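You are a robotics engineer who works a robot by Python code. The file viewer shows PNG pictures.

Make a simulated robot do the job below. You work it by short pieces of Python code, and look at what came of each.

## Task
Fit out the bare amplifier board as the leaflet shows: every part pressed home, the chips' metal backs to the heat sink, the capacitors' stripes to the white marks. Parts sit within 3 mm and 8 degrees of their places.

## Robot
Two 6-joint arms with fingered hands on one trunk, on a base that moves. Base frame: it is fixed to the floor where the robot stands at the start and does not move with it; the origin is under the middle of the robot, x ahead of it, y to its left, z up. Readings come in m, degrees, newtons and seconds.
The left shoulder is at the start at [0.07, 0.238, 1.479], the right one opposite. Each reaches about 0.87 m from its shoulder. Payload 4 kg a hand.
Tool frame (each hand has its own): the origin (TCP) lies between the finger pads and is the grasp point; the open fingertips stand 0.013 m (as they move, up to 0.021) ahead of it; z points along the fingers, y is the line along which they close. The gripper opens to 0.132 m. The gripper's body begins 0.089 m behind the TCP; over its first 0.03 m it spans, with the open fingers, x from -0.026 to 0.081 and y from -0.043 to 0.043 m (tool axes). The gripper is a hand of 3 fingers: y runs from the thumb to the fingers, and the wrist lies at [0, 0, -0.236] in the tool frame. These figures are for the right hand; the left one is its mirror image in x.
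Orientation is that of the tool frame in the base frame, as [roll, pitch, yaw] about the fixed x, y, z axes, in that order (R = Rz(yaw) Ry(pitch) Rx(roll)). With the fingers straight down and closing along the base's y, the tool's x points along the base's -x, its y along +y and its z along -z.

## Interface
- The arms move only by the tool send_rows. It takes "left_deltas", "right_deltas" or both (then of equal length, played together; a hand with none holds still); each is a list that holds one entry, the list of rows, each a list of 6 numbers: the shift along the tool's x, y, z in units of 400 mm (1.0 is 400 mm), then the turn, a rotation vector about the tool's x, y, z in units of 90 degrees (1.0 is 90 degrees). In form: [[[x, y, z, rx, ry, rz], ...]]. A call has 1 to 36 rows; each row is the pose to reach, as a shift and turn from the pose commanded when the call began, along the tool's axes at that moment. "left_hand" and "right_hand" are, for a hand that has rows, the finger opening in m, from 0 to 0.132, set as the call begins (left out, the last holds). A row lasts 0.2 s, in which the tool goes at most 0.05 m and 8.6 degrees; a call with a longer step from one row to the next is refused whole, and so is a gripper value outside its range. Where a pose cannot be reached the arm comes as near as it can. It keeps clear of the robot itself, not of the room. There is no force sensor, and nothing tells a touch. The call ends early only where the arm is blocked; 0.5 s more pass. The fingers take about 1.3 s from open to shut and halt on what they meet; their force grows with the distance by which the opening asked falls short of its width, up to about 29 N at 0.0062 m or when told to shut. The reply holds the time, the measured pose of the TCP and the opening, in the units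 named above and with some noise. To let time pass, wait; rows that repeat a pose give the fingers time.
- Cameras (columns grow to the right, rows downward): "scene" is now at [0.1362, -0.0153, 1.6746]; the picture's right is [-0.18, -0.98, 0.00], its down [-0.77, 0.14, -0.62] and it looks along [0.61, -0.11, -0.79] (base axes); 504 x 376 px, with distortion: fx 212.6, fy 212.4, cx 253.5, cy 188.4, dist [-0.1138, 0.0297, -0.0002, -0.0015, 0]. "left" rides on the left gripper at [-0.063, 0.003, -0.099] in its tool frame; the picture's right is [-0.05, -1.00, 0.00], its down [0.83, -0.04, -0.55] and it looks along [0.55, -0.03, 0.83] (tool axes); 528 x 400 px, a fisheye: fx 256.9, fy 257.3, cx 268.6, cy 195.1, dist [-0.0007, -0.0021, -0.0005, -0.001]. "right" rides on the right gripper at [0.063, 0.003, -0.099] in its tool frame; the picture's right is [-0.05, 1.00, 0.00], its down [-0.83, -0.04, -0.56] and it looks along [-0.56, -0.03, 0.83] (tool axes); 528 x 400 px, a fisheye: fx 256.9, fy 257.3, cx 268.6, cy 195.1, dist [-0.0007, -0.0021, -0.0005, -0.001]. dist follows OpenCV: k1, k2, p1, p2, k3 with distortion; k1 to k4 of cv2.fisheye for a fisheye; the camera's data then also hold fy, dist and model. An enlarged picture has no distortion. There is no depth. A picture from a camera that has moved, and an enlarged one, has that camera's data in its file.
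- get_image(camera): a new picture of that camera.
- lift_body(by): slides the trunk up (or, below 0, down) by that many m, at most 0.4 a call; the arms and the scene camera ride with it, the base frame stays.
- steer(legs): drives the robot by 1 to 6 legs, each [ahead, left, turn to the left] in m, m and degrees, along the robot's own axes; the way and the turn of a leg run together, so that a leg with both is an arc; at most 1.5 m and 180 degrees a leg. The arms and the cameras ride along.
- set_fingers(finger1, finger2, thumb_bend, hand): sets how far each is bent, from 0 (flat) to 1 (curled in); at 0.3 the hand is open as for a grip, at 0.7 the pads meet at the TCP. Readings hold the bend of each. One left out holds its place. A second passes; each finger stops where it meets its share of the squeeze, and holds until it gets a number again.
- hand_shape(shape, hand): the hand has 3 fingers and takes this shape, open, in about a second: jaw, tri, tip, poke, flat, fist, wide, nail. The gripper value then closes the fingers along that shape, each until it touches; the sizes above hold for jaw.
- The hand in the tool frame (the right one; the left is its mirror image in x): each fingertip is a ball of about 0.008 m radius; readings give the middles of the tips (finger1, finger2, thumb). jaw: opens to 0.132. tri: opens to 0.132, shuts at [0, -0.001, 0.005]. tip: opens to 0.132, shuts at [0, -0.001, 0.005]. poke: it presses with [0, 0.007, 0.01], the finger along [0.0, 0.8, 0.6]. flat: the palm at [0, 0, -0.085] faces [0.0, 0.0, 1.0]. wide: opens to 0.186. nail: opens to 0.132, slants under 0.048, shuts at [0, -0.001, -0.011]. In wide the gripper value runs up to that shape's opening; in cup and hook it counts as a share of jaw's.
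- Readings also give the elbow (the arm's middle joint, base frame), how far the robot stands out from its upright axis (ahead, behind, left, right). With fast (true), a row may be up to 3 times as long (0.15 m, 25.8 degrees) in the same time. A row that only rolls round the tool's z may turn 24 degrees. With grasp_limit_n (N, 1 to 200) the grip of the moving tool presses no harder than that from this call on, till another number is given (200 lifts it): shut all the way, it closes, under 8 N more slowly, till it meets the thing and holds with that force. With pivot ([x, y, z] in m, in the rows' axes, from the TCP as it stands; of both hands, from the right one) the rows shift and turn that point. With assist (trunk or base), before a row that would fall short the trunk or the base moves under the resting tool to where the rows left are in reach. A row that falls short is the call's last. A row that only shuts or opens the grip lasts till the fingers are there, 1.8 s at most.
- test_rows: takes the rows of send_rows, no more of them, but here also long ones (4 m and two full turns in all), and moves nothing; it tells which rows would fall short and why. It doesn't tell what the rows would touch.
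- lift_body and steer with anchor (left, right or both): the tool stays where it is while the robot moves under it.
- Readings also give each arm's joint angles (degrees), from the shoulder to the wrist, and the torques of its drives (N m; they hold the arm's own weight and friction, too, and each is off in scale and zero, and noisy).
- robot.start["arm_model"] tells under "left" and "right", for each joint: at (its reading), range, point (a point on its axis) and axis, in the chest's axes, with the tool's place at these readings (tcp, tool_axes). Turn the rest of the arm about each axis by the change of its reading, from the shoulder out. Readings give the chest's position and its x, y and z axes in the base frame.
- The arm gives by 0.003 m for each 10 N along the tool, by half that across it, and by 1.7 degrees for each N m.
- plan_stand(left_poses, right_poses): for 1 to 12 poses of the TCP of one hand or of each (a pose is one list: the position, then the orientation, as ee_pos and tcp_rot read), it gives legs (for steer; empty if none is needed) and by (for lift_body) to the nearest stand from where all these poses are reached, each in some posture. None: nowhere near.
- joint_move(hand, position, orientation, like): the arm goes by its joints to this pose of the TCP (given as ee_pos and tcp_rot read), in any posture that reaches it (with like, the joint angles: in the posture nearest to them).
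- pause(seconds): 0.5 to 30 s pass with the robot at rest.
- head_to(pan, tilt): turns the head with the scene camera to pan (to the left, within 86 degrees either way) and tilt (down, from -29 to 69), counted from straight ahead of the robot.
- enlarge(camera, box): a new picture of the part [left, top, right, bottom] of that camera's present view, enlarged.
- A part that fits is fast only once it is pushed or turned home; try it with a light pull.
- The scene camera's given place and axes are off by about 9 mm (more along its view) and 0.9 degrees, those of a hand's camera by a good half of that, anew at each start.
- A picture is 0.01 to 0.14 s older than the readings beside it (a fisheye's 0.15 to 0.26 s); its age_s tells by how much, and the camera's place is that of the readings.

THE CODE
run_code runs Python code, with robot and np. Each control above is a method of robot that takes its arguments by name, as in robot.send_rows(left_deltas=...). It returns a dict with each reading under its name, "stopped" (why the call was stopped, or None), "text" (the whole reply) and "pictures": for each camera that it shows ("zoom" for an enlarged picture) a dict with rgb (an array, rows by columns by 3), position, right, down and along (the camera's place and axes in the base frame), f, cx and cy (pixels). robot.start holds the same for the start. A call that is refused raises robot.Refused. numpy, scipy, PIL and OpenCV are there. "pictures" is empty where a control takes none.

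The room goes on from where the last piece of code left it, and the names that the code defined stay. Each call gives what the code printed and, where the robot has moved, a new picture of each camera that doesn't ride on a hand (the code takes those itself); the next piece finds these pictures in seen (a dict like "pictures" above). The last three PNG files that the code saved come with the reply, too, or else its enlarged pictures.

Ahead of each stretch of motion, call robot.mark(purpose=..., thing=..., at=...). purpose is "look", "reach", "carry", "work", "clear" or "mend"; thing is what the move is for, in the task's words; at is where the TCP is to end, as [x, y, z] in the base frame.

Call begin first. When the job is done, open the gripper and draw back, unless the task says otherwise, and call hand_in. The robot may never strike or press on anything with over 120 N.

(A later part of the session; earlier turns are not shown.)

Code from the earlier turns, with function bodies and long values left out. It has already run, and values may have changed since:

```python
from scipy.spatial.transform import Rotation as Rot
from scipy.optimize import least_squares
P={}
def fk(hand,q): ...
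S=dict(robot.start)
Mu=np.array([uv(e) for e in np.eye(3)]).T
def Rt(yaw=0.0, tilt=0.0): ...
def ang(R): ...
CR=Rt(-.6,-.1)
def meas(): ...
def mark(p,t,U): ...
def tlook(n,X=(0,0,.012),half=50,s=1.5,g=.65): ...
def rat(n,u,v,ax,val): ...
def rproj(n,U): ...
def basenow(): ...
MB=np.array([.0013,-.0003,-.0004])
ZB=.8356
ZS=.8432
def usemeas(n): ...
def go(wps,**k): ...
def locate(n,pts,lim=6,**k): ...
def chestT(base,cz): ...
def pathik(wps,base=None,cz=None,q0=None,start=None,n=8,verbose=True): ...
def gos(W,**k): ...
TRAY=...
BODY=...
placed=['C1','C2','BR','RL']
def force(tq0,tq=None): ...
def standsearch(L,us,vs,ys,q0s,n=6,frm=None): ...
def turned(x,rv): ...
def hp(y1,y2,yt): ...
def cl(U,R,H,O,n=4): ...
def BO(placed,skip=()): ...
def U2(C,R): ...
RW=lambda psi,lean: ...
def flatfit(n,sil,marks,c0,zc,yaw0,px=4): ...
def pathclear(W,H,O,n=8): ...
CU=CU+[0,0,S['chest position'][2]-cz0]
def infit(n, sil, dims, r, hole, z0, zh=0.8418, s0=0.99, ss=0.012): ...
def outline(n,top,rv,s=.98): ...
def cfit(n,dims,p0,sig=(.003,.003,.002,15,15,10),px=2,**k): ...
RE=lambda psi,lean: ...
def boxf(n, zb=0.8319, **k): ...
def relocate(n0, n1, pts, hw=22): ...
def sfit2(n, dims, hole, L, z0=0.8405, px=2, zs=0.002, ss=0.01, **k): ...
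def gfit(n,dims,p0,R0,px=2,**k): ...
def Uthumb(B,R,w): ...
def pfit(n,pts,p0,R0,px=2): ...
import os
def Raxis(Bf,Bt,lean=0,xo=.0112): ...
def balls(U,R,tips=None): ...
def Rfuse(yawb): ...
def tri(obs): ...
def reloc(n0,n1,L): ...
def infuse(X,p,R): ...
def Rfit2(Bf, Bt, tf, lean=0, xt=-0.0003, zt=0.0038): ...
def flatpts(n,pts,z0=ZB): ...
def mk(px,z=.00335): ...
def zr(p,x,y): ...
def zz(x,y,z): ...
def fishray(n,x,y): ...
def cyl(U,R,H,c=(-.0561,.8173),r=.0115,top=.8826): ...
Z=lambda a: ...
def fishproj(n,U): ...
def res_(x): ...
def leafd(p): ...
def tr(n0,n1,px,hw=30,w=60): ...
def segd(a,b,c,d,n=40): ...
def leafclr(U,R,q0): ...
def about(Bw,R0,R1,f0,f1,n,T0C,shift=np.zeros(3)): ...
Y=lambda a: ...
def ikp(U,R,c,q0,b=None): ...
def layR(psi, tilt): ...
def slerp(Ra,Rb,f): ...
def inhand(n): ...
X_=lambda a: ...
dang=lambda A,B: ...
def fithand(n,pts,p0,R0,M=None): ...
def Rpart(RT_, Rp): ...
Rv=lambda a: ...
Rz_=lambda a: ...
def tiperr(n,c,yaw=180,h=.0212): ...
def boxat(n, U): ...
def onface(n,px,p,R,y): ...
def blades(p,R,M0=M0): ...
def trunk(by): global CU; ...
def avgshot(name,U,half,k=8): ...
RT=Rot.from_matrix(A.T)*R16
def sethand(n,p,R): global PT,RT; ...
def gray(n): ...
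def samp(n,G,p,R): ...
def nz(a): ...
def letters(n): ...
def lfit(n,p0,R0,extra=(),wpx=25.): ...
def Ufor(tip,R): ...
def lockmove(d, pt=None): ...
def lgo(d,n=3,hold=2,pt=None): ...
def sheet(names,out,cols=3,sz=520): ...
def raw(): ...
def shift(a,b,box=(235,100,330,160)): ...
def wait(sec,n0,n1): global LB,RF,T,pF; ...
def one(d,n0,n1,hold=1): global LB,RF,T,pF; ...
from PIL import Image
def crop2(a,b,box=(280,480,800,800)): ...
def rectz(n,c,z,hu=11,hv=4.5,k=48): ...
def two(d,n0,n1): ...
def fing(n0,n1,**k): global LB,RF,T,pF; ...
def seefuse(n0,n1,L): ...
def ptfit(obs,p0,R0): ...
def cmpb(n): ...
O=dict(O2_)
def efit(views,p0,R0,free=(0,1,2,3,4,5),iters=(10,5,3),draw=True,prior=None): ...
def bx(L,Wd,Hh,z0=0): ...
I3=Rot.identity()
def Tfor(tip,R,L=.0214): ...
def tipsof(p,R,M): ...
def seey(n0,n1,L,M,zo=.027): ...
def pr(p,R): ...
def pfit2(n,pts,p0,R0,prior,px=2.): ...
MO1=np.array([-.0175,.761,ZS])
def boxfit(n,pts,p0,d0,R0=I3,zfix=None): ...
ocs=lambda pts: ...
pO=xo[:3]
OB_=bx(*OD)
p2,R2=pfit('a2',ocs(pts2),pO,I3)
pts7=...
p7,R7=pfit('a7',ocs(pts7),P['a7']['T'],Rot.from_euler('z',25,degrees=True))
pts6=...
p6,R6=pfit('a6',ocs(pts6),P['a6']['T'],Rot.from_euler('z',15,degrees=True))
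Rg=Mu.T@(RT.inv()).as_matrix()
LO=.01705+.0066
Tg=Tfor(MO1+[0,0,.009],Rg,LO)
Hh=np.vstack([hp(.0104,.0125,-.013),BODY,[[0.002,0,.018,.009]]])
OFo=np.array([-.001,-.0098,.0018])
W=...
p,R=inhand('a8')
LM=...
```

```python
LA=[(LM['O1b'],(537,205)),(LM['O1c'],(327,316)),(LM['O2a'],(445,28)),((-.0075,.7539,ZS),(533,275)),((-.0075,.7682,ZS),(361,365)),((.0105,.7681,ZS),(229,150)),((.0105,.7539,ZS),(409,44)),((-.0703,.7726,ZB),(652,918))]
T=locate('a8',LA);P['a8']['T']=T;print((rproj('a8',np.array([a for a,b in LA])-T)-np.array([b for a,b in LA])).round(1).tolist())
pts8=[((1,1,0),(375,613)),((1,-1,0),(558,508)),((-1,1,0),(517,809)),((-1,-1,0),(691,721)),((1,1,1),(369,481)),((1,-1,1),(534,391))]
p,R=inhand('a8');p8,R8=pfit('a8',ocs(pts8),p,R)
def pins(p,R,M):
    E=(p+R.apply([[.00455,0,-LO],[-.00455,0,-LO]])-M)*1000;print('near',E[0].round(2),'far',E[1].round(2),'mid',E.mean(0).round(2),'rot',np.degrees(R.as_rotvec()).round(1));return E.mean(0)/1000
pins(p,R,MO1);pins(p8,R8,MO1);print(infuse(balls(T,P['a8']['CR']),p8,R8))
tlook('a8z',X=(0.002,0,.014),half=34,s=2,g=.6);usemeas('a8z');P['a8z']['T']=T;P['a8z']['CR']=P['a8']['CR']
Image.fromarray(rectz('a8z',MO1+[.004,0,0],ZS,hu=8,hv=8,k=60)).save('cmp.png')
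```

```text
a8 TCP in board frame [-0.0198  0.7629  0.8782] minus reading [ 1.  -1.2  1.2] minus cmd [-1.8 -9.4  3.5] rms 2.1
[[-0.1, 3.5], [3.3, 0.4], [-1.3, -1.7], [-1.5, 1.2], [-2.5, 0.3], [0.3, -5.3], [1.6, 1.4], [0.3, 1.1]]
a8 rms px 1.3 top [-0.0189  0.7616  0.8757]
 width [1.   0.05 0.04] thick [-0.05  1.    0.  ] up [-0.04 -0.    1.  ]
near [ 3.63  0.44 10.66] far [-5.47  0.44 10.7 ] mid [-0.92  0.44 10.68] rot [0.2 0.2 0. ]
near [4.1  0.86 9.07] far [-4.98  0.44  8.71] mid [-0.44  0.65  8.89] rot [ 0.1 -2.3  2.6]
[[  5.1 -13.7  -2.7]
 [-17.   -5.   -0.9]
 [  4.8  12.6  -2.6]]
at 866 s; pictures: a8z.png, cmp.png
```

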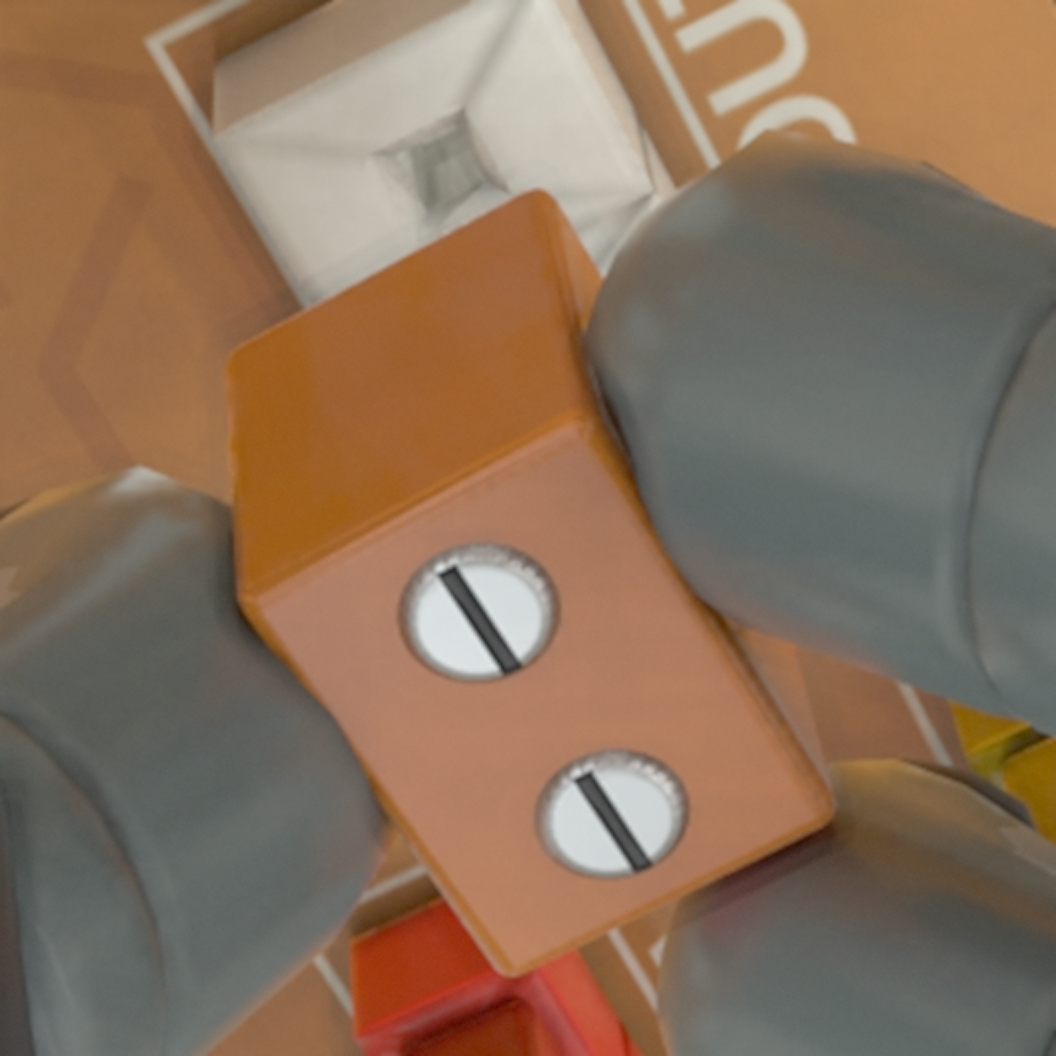

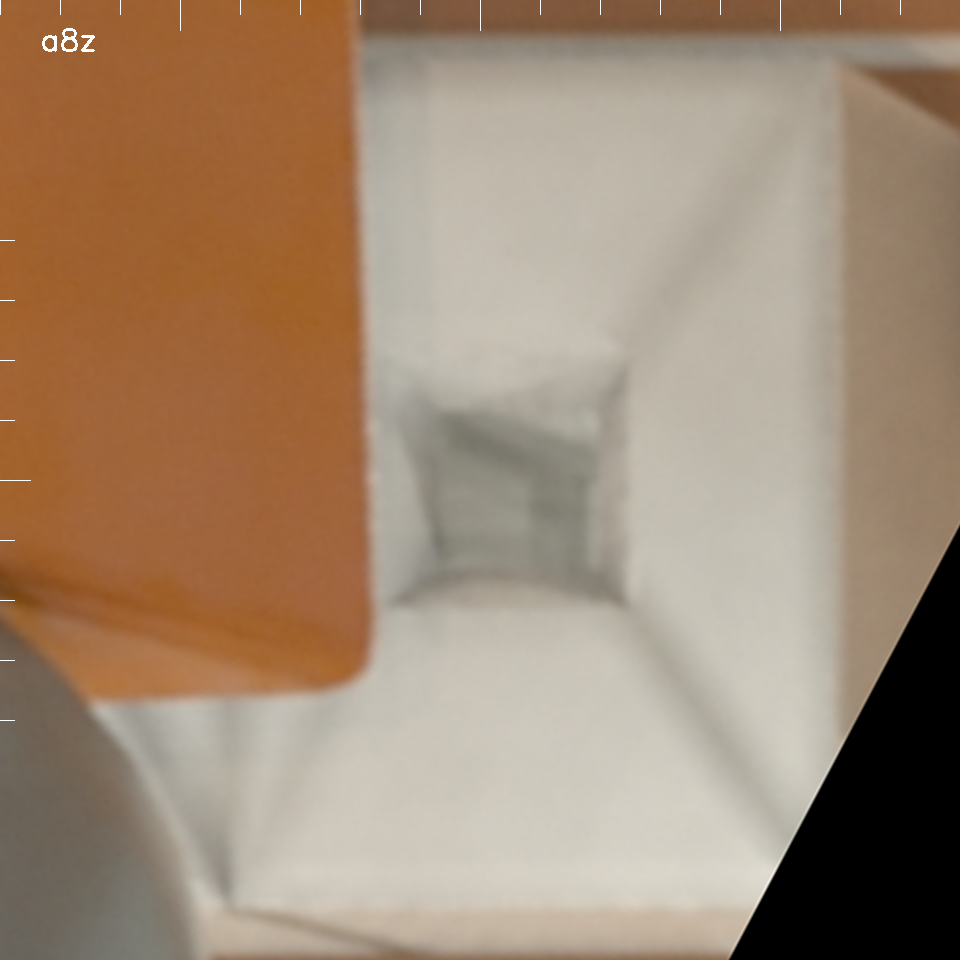

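```python
pts8z=[((1,1,0),(238,603)),((1,-1,0),(584,412)),((-1,1,0),(509,981)),((-1,-1,0),(838,818)),((1,1,1),(229,353)),((1,-1,1),(545,185))]
scr=[((.00472,0,.0006),(480,612)),((-.00435,0,.0006),(612,814))]
p9,R9=pfit('a8z',ocs(pts8z)+scr,p8,R8);pins(p9,R9,MO1)
q,Q=efit([('a8z',[OB_[k] for k in('tf','bn','vl','tr','tn','vr')])],p9,R9,iters=(4,3));pins(q,Q,MO1)
tlook('a7z',X=(0.002,0,.014),half=34,s=1) if False else None
```

```text
a8z rms px 2.7 top [-0.0188  0.7616  0.8759]
 width [1.   0.04 0.04] thick [-0.04  1.   -0.01] up [-0.04  0.    1.  ]
near [4.17 0.65 9.21] far [-4.92  0.27  8.87] mid [-0.37  0.46  9.04] rot [-0.3 -2.2  2.4]
edge res [-0.  -0.2  0.2  0.   0.1  0.2] p [-0.0182  0.7613  0.877 ] rot [-2.  -2.4  3.7]
near [ 4.83 -0.18 10.39] far [-4.24 -0.77 10.01] mid [ 0.29 -0.47 10.2 ] rot [-2.  -2.4  3.7]
at 866 s; pictures: cmp.png
```

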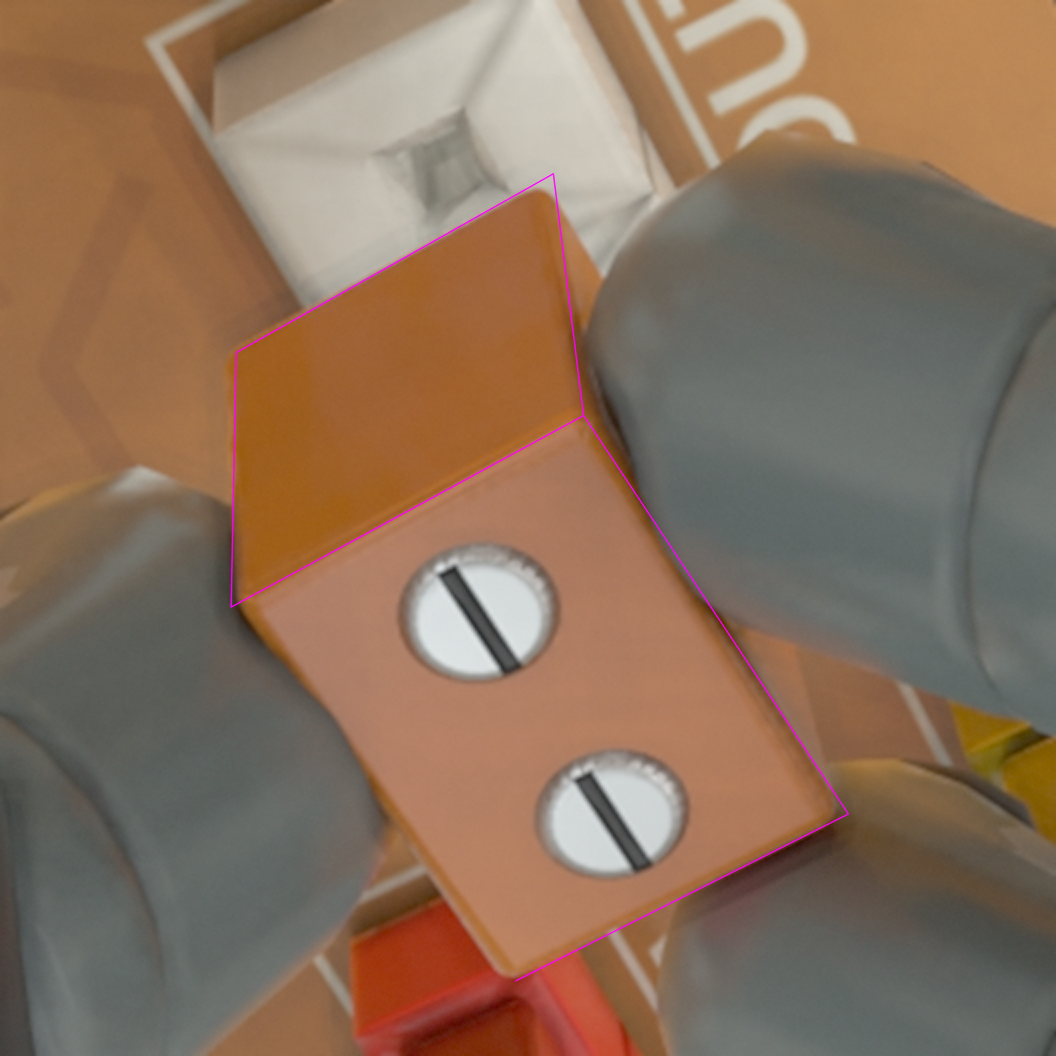

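```python
sethand('a8',p9+np.array([.00018,-.0001,.0005]),R9)
Rm_=Mu.T@(RT.inv()).as_matrix();dR=Rm_@P['a8']['CR'].T
d=Tfor(MO1+[0,0,.0025],Rm_,LO)-T;print(d,ang(dR@CR))
gos([(CU+d,dR@CR)],n=3,hold=2)
def seeo(n0,n1,L,M):
    tlook(n1,X=(0,0,.022),half=62,s=2);usemeas(n1);T,L1=reloc(n0,n1,L)
    m=n1+'z';tlook(m,X=(0.002,0,.014),half=34,s=2,g=.6);usemeas(m);P[m]['T']=T.copy();P[m]['CR']=P[n1]['CR']
    pins(*inhand(n1),M);print(S['right_joint torques']);return T,L1
T,LA=seeo('a8','a9',LA,MO1);os.remove('a9.png')
```

```text
[ 0.0012 -0.0004 -0.007 ] [-26.0138  -4.1254   4.5348]
cmd [-0.0167  0.7719  0.8677] meas-cmd mm [-4.  -9.1  1.4] ang [-25.89  -4.08   5.1 ] w 0.0114 q [24.2, 3.9, 0.0, 59.9, 10.1, -83.9, -126.7] t 866.7
7 marks [(np.int64(532), np.int64(260)), (np.int64(318), np.int64(382)), (np.int64(426), np.int64(85)), (np.int64(533), np.int64(334)), (np.int64(354), np.int64(431)), (np.int64(206), np.int64(224)), (np.int64(387), np.int64(106))]
a9 TCP in board frame [-0.0175  0.762   0.8699] minus reading [ 1.9 -0.5  1.1] minus cmd [-0.8 -9.9  2.2] rms 3.3
near [ 5.4  -0.48  1.14] far [-3.7  -0.49  1.19] mid [ 0.85 -0.49  1.17] rot [0.  0.3 0.1]
[9.99, 1.58, 0.28, 5.58, 0.15, -0.14, 0.04]
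at 867 s; pictures: scene, a9z.png
```

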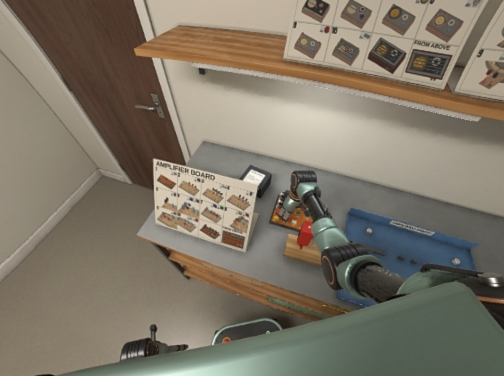

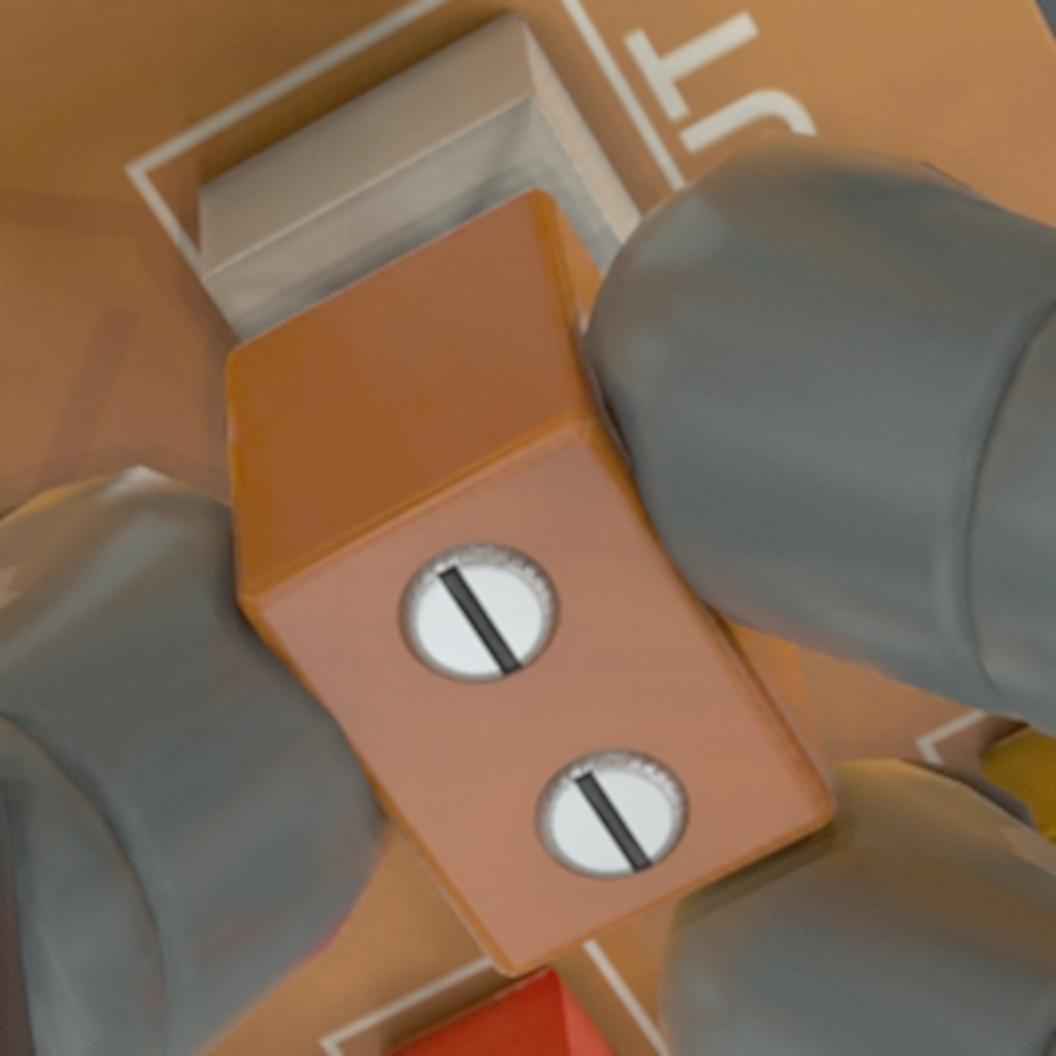

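```python
print(rproj('a9z',np.array([(-.0075,.7539,ZS),(-.0075,.7682,ZS),LM['O1c']])-T).round(0),rproj('a8z',np.array([(-.0075,.7682,ZS),LM['O1c']])-P['a8']['T']).round(0))
for q in [(532,97),(203,280)]: print(((T+rat('a9z',*q,'z',ZS-T[2])-MO1)*1000).round(2))
print(((P['a8']['T']+rat('a8z',214,139,'z',ZS-P['a8']['T'][2])-MO1)*1000).round(2))
print(P['a8']['S']['right_joint torques'],P['a8']['S']['right_joint angles'],S['right_joint angles'])
```

```text
[[531.  85.]
 [195. 272.]
 [135. 165.]] [[208. 138.]
 [154.  45.]]
[ 9.58 -6.91  0.  ]
[9.57 7.14 0.  ]
[9.83 7.02 0.  ]
[9.74, 1.63, 0.28, 5.72, 0.22, -0.14, 0.0] [25.7, 2.9, 0.0, 59.4, 7.0, -86.5, -128.2] [24.2, 3.9, 0.0, 59.9, 10.1, -83.9, -126.7]
at 867 s; pictures: none, as the robot has not moved
```

```python
def wmove(d,pt):
    q=np.array(S['right_joint angles'],float);o,A=chestT(basenow(),S['chest position'][2]);p0,R0,_=fk('right',q)
    def f(x):
        q1=q.copy();q1[4:]+=x;p,R,_=fk('right',q1);return p,R
    def res(x):
        p,R=f(x);return np.r_[((A@((p+R@pt)-(p0+R0@pt)))[:2]-d)*1000,Rot.from_matrix(A@R@R0.T@A.T).as_rotvec()[2]*100]
    s=least_squares(res,np.zeros(3));p,R=f(s.x);print('wrist',s.x.round(2))
    return A@(p-p0),Mu.T@A@R@R0.T@A.T@Mu
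dU,dR=wmove(np.array([-.0011,.00055]),np.array([0,0,.025]))
gos([(CU+dU,dR@CR)],n=1,hold=2)
T,LA=seeo('a9','a10',LA,MO1);os.remove('a10.png')
```

```text
wrist [ 0.16  0.22 -0.04]
cmd [-0.0177  0.7724  0.8678] meas-cmd mm [-2.5 -8.1  1.4] ang [-25.85  -4.06   5.03] w 0.0114 q [24.4, 3.9, 0.0, 59.5, 10.0, -83.8, -126.7] t 867.4
7 marks [(np.int64(538), np.int64(253)), (np.int64(323), np.int64(375)), (np.int64(432), np.int64(78)), (np.int64(539), np.int64(328)), (np.int64(359), np.int64(425)), (np.int64(212), np.int64(217)), (np.int64(393), np.int64(98))]
a10 TCP in board frame [-0.0178  0.7625  0.8699] minus reading [ 1.1 -1.4  1.1] minus cmd [-0.1 -9.9  2.1] rms 3.4
near [5.19 0.09 1.16] far [-3.91  0.07  1.2 ] mid [0.64 0.08 1.18] rot [0.  0.2 0.1]
[9.95, 0.99, 0.23, 5.6, 0.16, -0.09, 0.04]
at 867 s; pictures: scene, a10z.png
```

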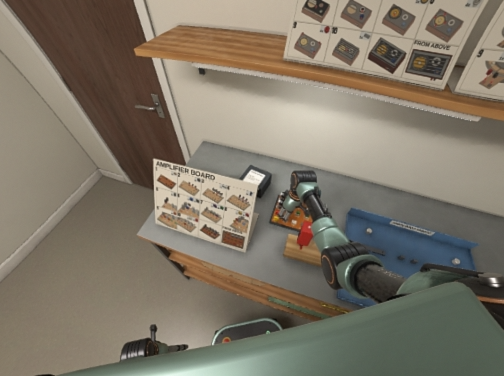

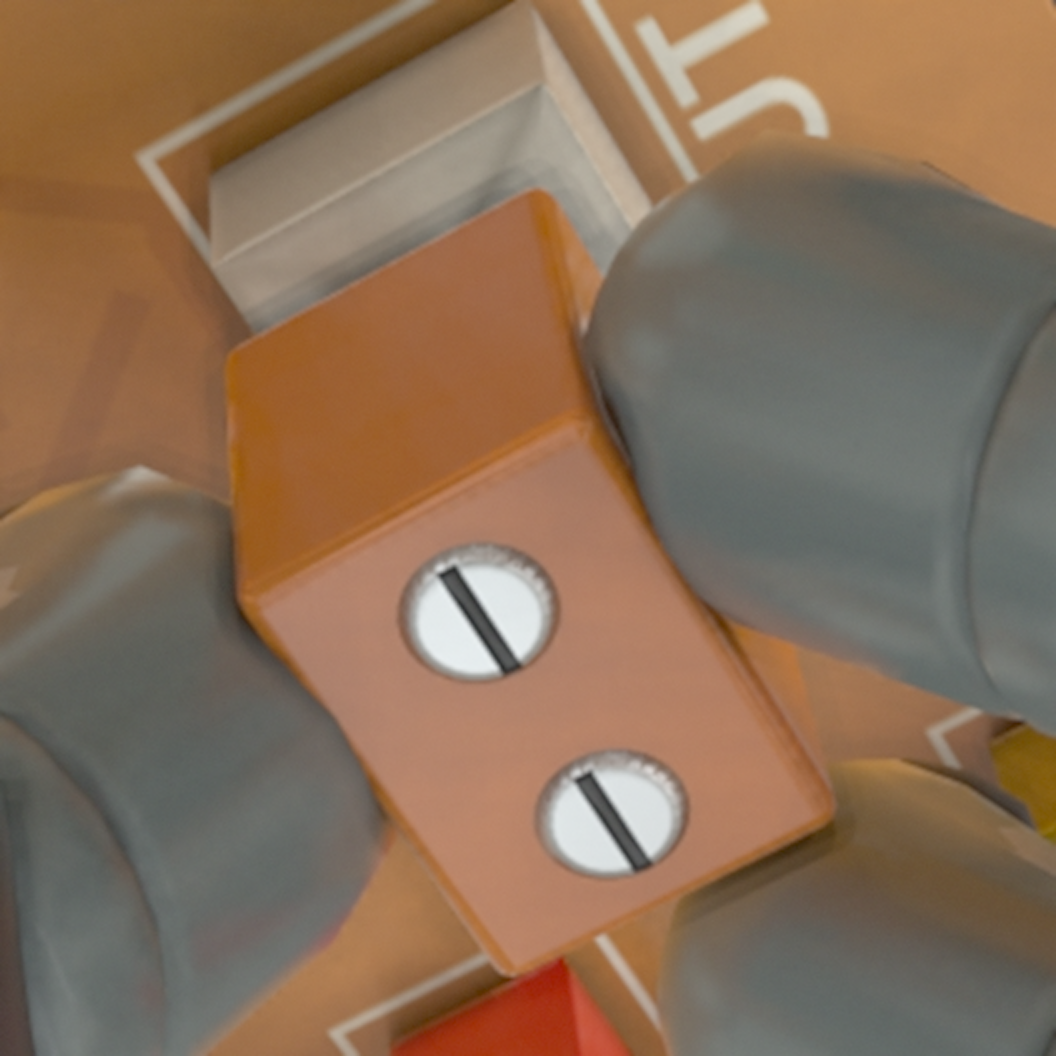

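```python
tqO=np.array(S['right_joint torques']);mark('work','orange output part',CU+[0,0,-.008])
gos([CU+[-.0004,0,-.001],CU+[-.0004,-.0002,-.0035]],n=3,blend=.0003,hold=1)
T,LA=seeo('a10','a11',LA,MO1);os.remove('a11.png');print(force(tqO))
```

```text
cmd [-0.0181  0.7722  0.8643] meas-cmd mm [-2.8 -8.1  1.7] ang [-25.99  -4.04   5.06] w 0.0109 q [24.6, 3.9, 0.0, 58.7, 10.0, -83.1, -126.9] t 868.5
7 marks [(np.int64(542), np.int64(266)), (np.int64(323), np.int64(390)), (np.int64(434), np.int64(88)), (np.int64(542), np.int64(341)), (np.int64(359), np.int64(440)), (np.int64(209), np.int64(230)), (np.int64(394), np.int64(109))]
a11 TCP in board frame [-0.018   0.7627  0.8669] minus reading [ 1.6 -1.1  1.3] minus cmd [ 0.1 -9.5  2.6] rms 3.5
near [ 4.97  0.25 -1.83] far [-4.13  0.25 -1.78] mid [ 0.42  0.25 -1.81] rot [ 0.   0.3 -0. ]
[8.97, 0.72, 0.22, 5.05, 0.06, -0.02, 0.08]
[-0.4  0.1 -2.3]
at 869 s; pictures: scene, a11z.png
```

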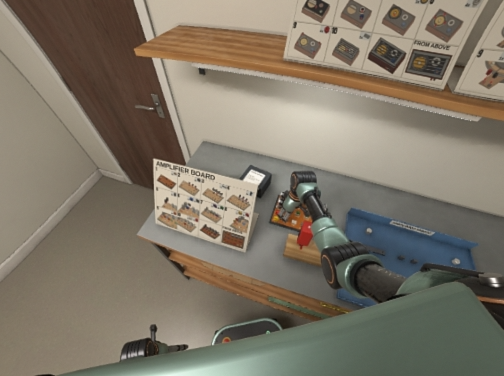

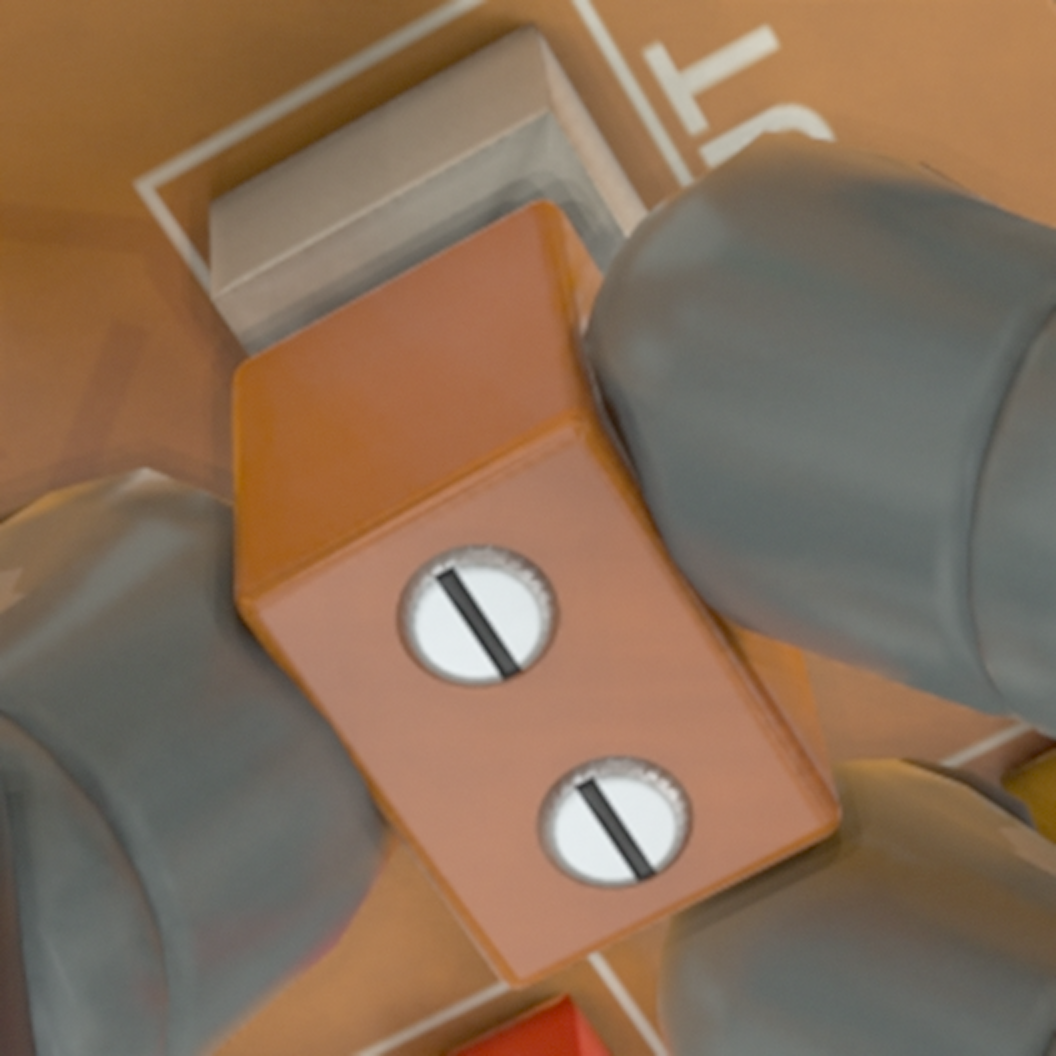

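```python
gos([CU+[.0001,-.0005,-.003]],n=3,hold=1)
T,LA=seeo('a11','a12',LA,MO1);os.remove('a12.png');print(force(tqO))
```

```text
cmd [-0.018   0.7717  0.8613] meas-cmd mm [-3.3 -8.1  3.9] ang [-25.97  -3.98   5.1 ] w 0.0108 q [24.4, 3.8, 0.0, 58.8, 10.0, -82.9, -126.9] t 869.4
7 marks [(np.int64(540), np.int64(268)), (np.int64(320), np.int64(392)), (np.int64(431), np.int64(89)), (np.int64(540), np.int64(343)), (np.int64(356), np.int64(443)), (np.int64(204), np.int64(232)), (np.int64(391), np.int64(110))]
a12 TCP in board frame [-0.0183  0.7626  0.8661] minus reading [ 1.8 -0.7  1.2] minus cmd [-0.3 -9.1  4.8] rms 3.5
near [ 4.68  0.16 -2.68] far [-4.42  0.16 -2.63] mid [ 0.13  0.16 -2.66] rot [ 0.1  0.3 -0. ]
[7.73, 1.36, 0.25, 4.51, -0.03, -0.39, 0.06]
[ 1.2 -1.1 -2.6]
at 869 s; pictures: scene, a12z.png
```

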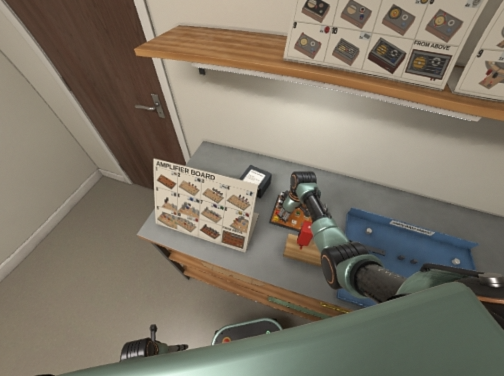

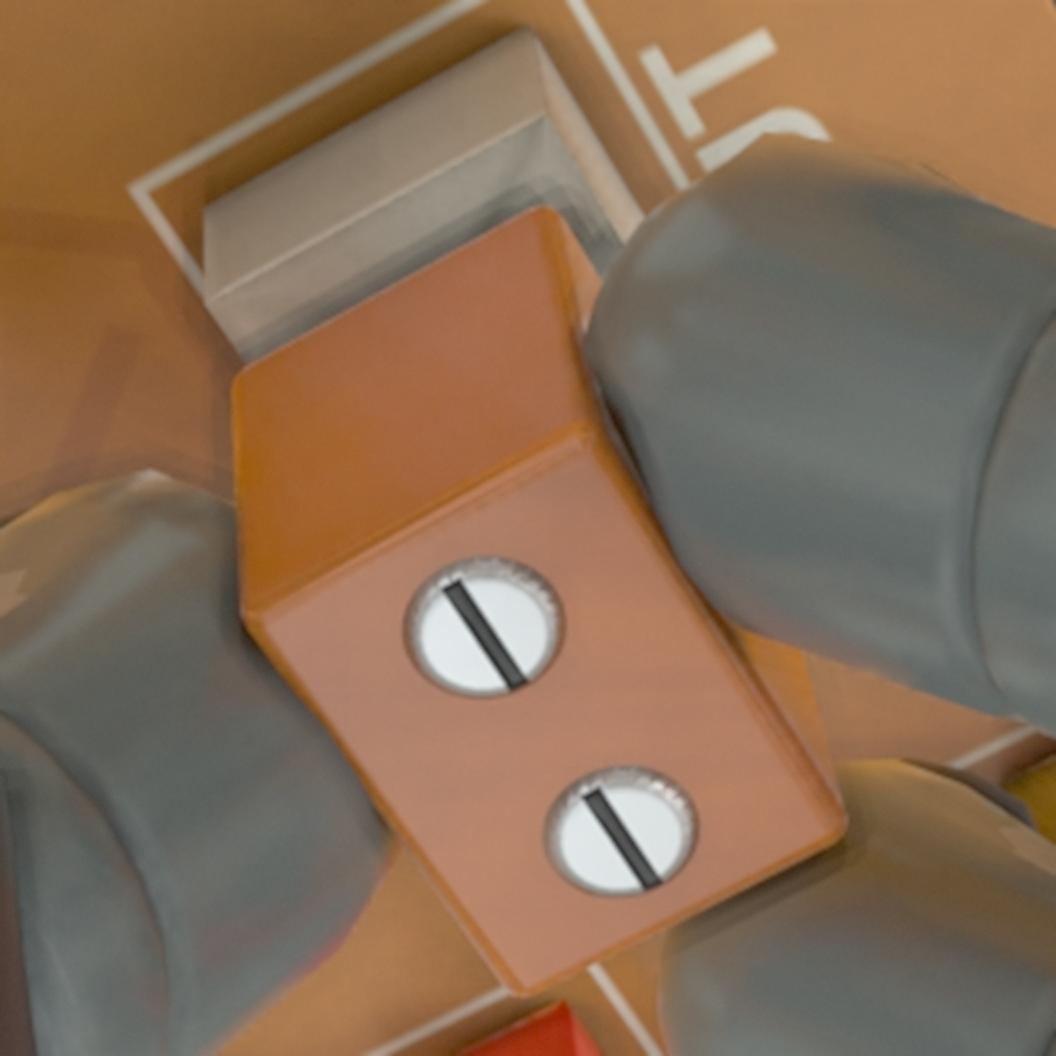

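```python
pz=[((1,1,0),(243,620)),((1,-1,0),(590,424)),((-1,1,0),(520,1000)),((-1,-1,0),(850,832)),((1,1,1),(232,377)),((1,-1,1),(549,203))]
sc2=[(scr[0][0],(485,627)),(scr[1][0],(621,830))]
p,R=pfit('a12z',ocs(pz)+sc2,*inhand('a12'));pins(p,R,MO1)
for q in [(546,114),(205,303)]: print(((T+rat('a12z',*q,'z',ZS-T[2])-MO1)*1000).round(2))
p_,R_=pfit('a10z',ocs(pts8z)+scr,*inhand('a10'));pins(p_,R_,MO1)
```

```text
a12z rms px 2.1 top [-0.0176  0.7611  0.8646]
 width [ 1.    0.01 -0.02] thick [-0.01  1.    0.01] up [ 0.02 -0.01  1.  ]
near [ 3.99  0.44 -2.32] far [-5.11  0.35 -2.14] mid [-0.56  0.4  -2.23] rot [0.8 1.2 0.5]
[ 9.64 -6.95  0.  ]
[9.65 7.23 0.  ]
a10z rms px 2.7 top [-0.017   0.7612  0.8675]
 width [ 1.  0. -0.] thick [-0.  1.  0.] up [ 0. -0.  1.]
near [5.   0.2  0.67] far [-4.1   0.18  0.71] mid [0.45 0.19 0.69] rot [0.  0.2 0.1]
at 869 s; pictures: none, as the robot has not moved
```

```python
U0=CU.copy();OF2=np.array([-.0008,-.0096,.0024])
gos([U0+[-.0002,.0004,.0025]],n=1,hold=1,grip=.02,quiet=True)
gos([U0+[-.0002,.0004,.022]],n=3,hold=0,quiet=True)
Rp=Rt(-20,2);tips0=[[.012,0,.003],[-.012,0,.003],[0,.0005,.0015]]
bt=balls(np.zeros(3),Rp,tips0);print(bt.round(4))
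Tt=MO1+[0,0,.0375]-bt[2]
gos([(Tt-OF2,Rp)],n=3,hold=2,grip=0.)
tlook('a13',X=(0,0,.03),half=70,s=2);usemeas('a13');P['a13']['T']=meas()[0]+MB
print({k:rproj('a13',np.array(v)-P['a13']['T'])[0].round(0).tolist() for k,v in LM.items()})
```

```text
[[ 0.0113 -0.004  -0.0031]
 [-0.0113  0.0042 -0.0029]
 [-0.0002 -0.0004 -0.0015]]
cmd [-0.0165  0.771   0.8798] meas-cmd mm [-1.9 -8.5  1.8] ang [-20.13   2.18   0.74] w 0.0002 q [21.7, 0.6, 0.0, 66.3, -0.3, -85.7, -130.1] t 872.9
{'O1a': [700.0, 556.0], 'O1b': [607.0, 329.0], 'O1c': [426.0, 402.0], 'O1d': [530.0, 618.0], 'O2a': [542.0, 170.0], 'O2d': [354.0, 251.0], 'A1b': [851.0, 661.0], 'A1c': [726.0, 704.0], 'A3b': [567.0, 758.0], 'RLb': [110.0, 495.0], 'F1a': [36.0, 315.0], 'O2b': [420.0, -126.0], 'O2c': [220.0, -29.0]}
at 873 s; pictures: scene, a13.png
```

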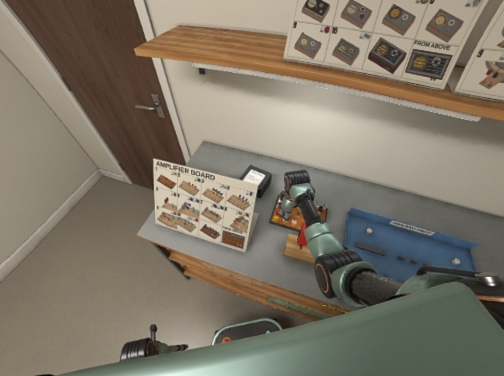

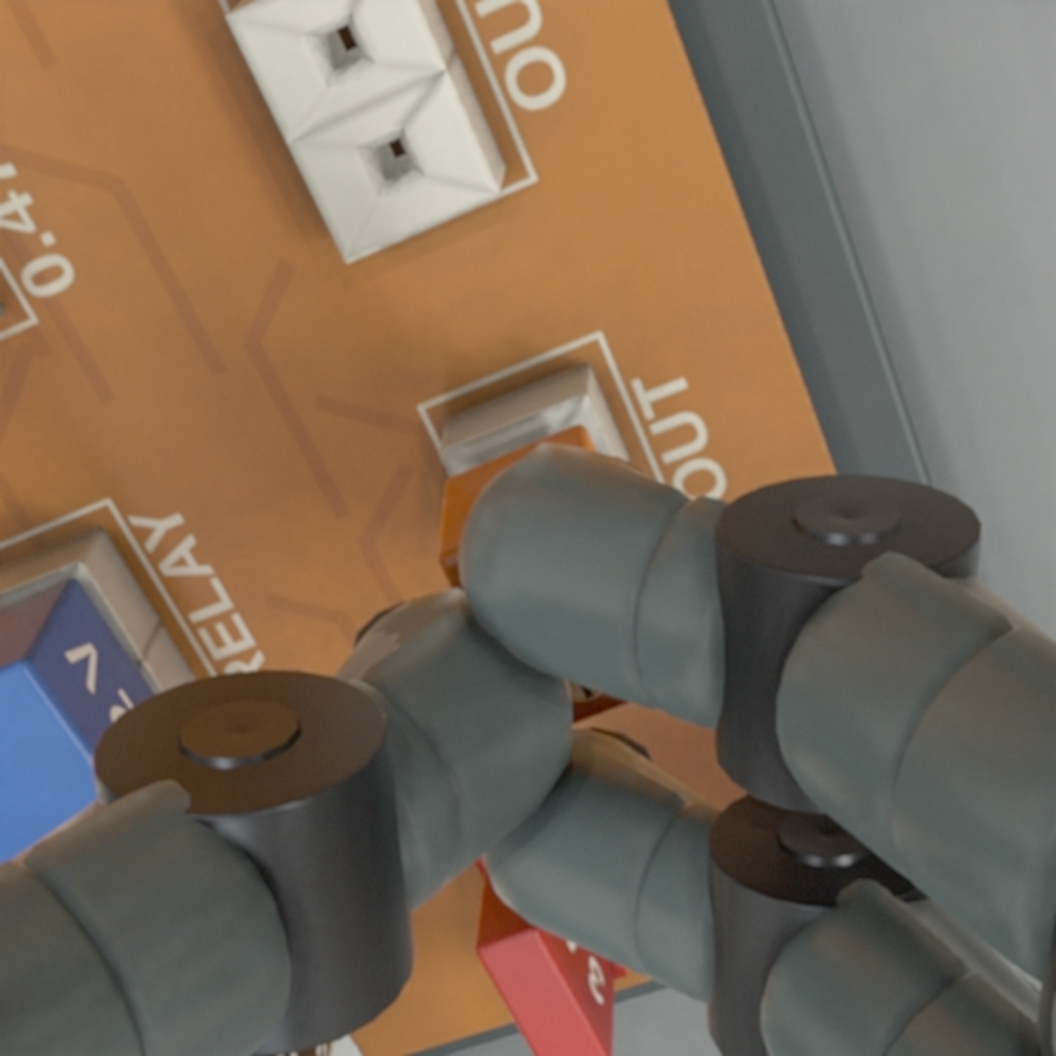

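```python
LA=[(LM['O1b'],(601,334)),(LM['O1c'],(419,408)),(LM['O2a'],(536,179)),(LM['RLb'],(109,500)),(LM['F1a'],(36,320)),((.0105,.7681,ZS),(347,262)),((.0105,.7539,ZS),(501,191))]
T=locate('a13',LA);P['a13']['T']=T;print((rproj('a13',np.array([a for a,b in LA])-T)-np.array([b for a,b in LA])).round(1).tolist())
def prO(M):
    def pr(p,R):
        t=p+R.apply([0,0,-LO])-M;return np.r_[t[:2]/.0003,R.as_rotvec()[2]/.02,R.as_rotvec()[1]/.06]*1.0
    return pr
p,R=pfit2('a13',ocs([((1,1,0),(440,561)),((1,1,1),(444,478)),((1,-1,1),(588,423))]),MO1+[0,0,.022],I3,prO(MO1));print((p-MO1)*1000,rproj('a13',p+R.apply([[-.00887,-.002,0],[-.00887,-.006,0]])-T))
print(S['right_fingertips'],((balls(T,P['a13']['CR'])-MO1)*1000).round(1))
print([((T+rat('a13',*q,'z',ZS-T[2]))*1000).round(2) for q in[(343,47),(396,160)]])
```

```text
a13 TCP in board frame [-0.0165  0.7614  0.8822] minus reading [ 0.7 -0.9  0.9] minus cmd [ 0.1 -9.7  2.4] rms 1.3
[[-0.4, 1.2], [2.7, -0.4], [-0.5, -1.0], [-0.6, -0.4], [-1.3, 1.6], [-0.8, -2.2], [1.0, 1.4]]
[-0.2 -0.1  1.3  0.5 -0.6 -0.3  0.7  0.6 -0.6  0. ] [-0.0173  0.7598  0.8652] [ 3.5  0.  -0.7]
[ 0.1984 -1.2486 21.953 ] [[623.2724 707.8919]
 [668.8758 691.1172]]
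[[0.011, 0.0017, 0.0038], [-0.0118, 0.0003, 0.0042], [0.0001, -0.0029, 0.0022]] [[ 10.7  -4.9  34.9]
 [-10.2   4.3  35. ]
 [  2.1   3.1  36.9]]
[array([ 25.24, 760.9 , 843.2 ]), array([ 16.07, 760.77, 843.2 ])]
at 873 s; pictures: none, as the robot has not moved
```

```python
U0=CU+[-.0004,-.0005,-.004]
gos([U0,U0+[.0017,-.0012,-.0065],U0+[.0018,-.0013,-.0105]],n=8,blend=.001,hold=1)
tlook('a14',X=(0,0,.03),half=70,s=2);usemeas('a14');T,LA=reloc('a13','a14',LA)
print(S['right_fingertips'],((balls(T,P['a14']['CR'])-MO1)*1000).round(1),S['right_joint torques'],force(np.array(P['a13']['S']['right_joint torques'])))
```

```text
cmd [-0.0151  0.7692  0.8653] meas-cmd mm [-5.  -7.1  6.8] ang [-20.14   2.64   1.  ] w 0.0002 q [21.9, 0.5, 0.0, 64.2, -0.4, -83.4, -130.0] t 875.0
6 marks [(np.int64(601), np.int64(358)), (np.int64(410), np.int64(435)), (np.int64(532), np.int64(196)), (np.int64(85), np.int64(530)), (np.int64(331), np.int64(282)), (np.int64(494), np.int64(209))]
a14 TCP in board frame [-0.0174  0.7616  0.8726] minus reading [ 1.5 -0.2  0.9] minus cmd [-2.2 -7.6  7.3] rms 1.3
[[0.012, -0.0004, 0.0029], [-0.0118, -0.0012, 0.0033], [-0.0008, -0.002, 0.0006]] [[ 11.5  -3.   26.2]
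 [-10.6   6.   26.5]
 [  0.1   2.8  28.9]] [4.98, 0.46, 0.25, 2.74, 0.21, -0.75, 0.04] [ 0.7 -2.8 -6.5]
at 875 s; pictures: scene, a14.png
```

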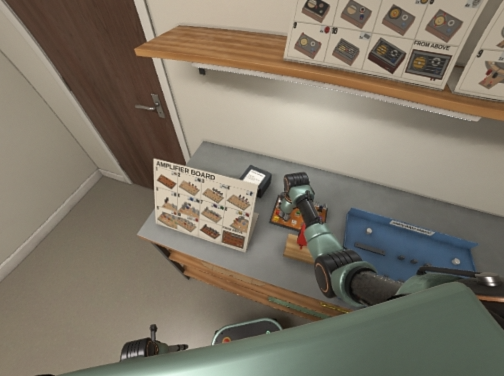

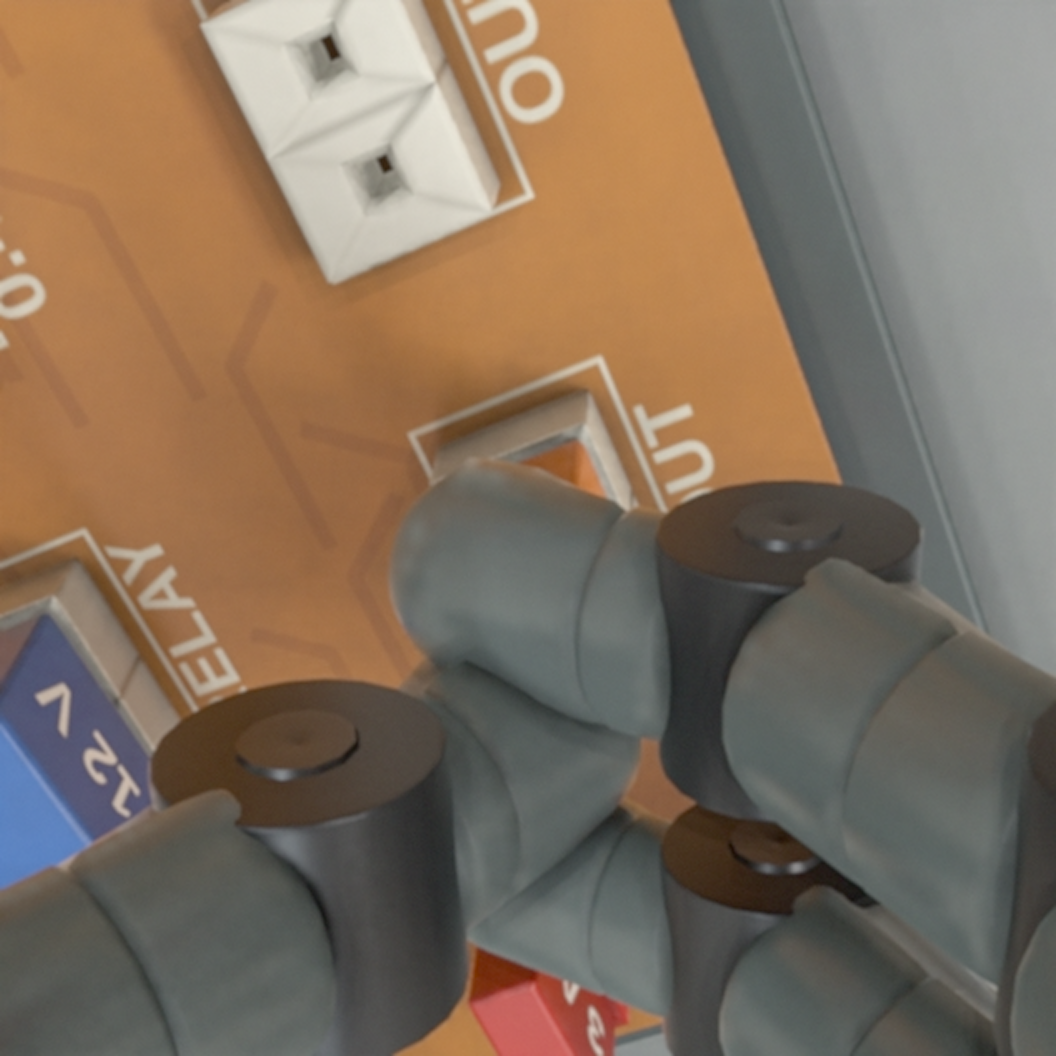

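```python
U1=CU.copy()
gos([U1+[.0021,-.0018,-.0075]],n=3,hold=1);print(S['right_joint torques'],force(np.array(P['a13']['S']['right_joint torques'])))
mark('clear','orange output part',U1+[.01,.01,.035])
gos([U1+[-.0015,.0012,.007],U1+[.0,.004,.02],U1+[.012,.018,.036]],n=6,hold=1)
tlook('a15',X=(0,.012,.055),half=70,s=2);usemeas('a15')
placed.append('O1');O['O1']=((-.0275,.7539,.8),(-.0075,.7682,.861))
OBt=np.array([.5478,.6462,.8485]);MO2=np.array([.0206,.7609,ZS]);Rb=Rt(-25,0);cz=S['chest position'][2]
standsearch([(OBt,Rb),(OBt+[0,0,.03],Rb),(MO2+[0,0,.02],Rb),(MO2+[0,0,.06],Rb)],np.arange(.08,.2,.015),[.172,.185],[22,26,30],[[-34,56,0,83,59,-48,-131]]*2+[[30,-2,0,45,-3,-76,-125]]*2,n=6)
```

```text
cmd [-0.013   0.7674  0.8578] meas-cmd mm [-7.2 -4.7 14.4] ang [-20.16   2.98   1.23] w 0.0002 q [21.9, 0.6, 0.0, 63.8, -0.4, -82.7, -130.0] t 875.9
[1.32, 1.34, 0.23, -0.65, 0.01, -1.07, 0.02] [  1.7  -1.9 -15.4]
cmd [-0.0031  0.7872  0.9013] meas-cmd mm [-2.5 -9.1  0.4] ang [-20.15   2.2    0.77] w 0.0002 q [22.9, 3.0, 0.0, 68.0, 2.0, -88.7, -131.0] t 877.4
9.2 [21.2 13.  13.6 13.7] [ 0.08   0.172 30.   ] [[-40.0, 63.0, 0.0, 70.0, 81.0, -43.0, -151.0], [-53.0, 74.0, 0.0, 77.0, 92.0, -35.0, -147.0], [25.0, 1.0, 0.0, 58.0, 1.0, -83.0, -125.0], [23.0, 1.0, 0.0, 67.0, 1.0, -91.0, -125.0]]
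8.9 [25.1 13.1 12.2 12.1] [ 0.095  0.172 30.   ] [[-41.0, 63.0, 0.0, 73.0, 78.0, -44.0, -147.0], [-53.0, 74.0, 0.0, 80.0, 88.0, -36.0, -142.0], [26.0, -1.0, 0.0, 55.0, -1.0, -82.0, -125.0], [25.0, -1.0, 0.0, 65.0, -1.0, -90.0, -125.0]]
8.6 [25.6 13.7 10.8 10.6] [ 0.11   0.172 30.   ] [[-40.0, 62.0, 0.0, 76.0, 75.0, -44.0, -143.0], [-52.0, 74.0, 0.0, 82.0, 85.0, -36.0, -138.0], [28.0, -2.0, 0.0, 52.0, -2.0, -81.0, -124.0], [27.0, -2.0, 0.0, 62.0, -2.0, -89.0, -124.0]]
8.1 [21.  25.9  9.5  9.2] [ 0.08   0.172 26.   ] [[-31.0, 59.0, 0.0, 70.0, 72.0, -51.0, -151.0], [-40.0, 68.0, 0.0, 77.0, 79.0, -46.0, -146.0], [29.0, -3.0, 0.0, 51.0, -3.0, -80.0, -127.0], [27.0, -4.0, 0.0, 62.0, -3.0, -89.0, -127.0]]
7.5 [26.  14.7  9.5  9.2] [ 0.125  0.172 30.   ] [[-40.0, 62.0, 0.0, 78.0, 72.0, -45.0, -140.0], [-51.0, 74.0, 0.0, 84.0, 81.0, -38.0, -134.0], [31.0, -3.0, 0.0, 48.0, -3.0, -79.0, -123.0], [28.0, -4.0, 0.0, 59.0, -3.0, -88.0, -123.0]]
7.2 [22.8 21.   8.8  8.4] [ 0.08   0.185 26.   ] [[-35.0, 60.0, 0.0, 73.0, 73.0, -48.0, -149.0], [-45.0, 70.0, 0.0, 79.0, 81.0, -43.0, -144.0], [26.0, -4.0, 0.0, 56.0, -4.0, -82.0, -127.0], [24.0, -5.0, 0.0, 66.0, -4.0, -90.0, -127.0]]
at 877 s; pictures: scene, a15.png
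```

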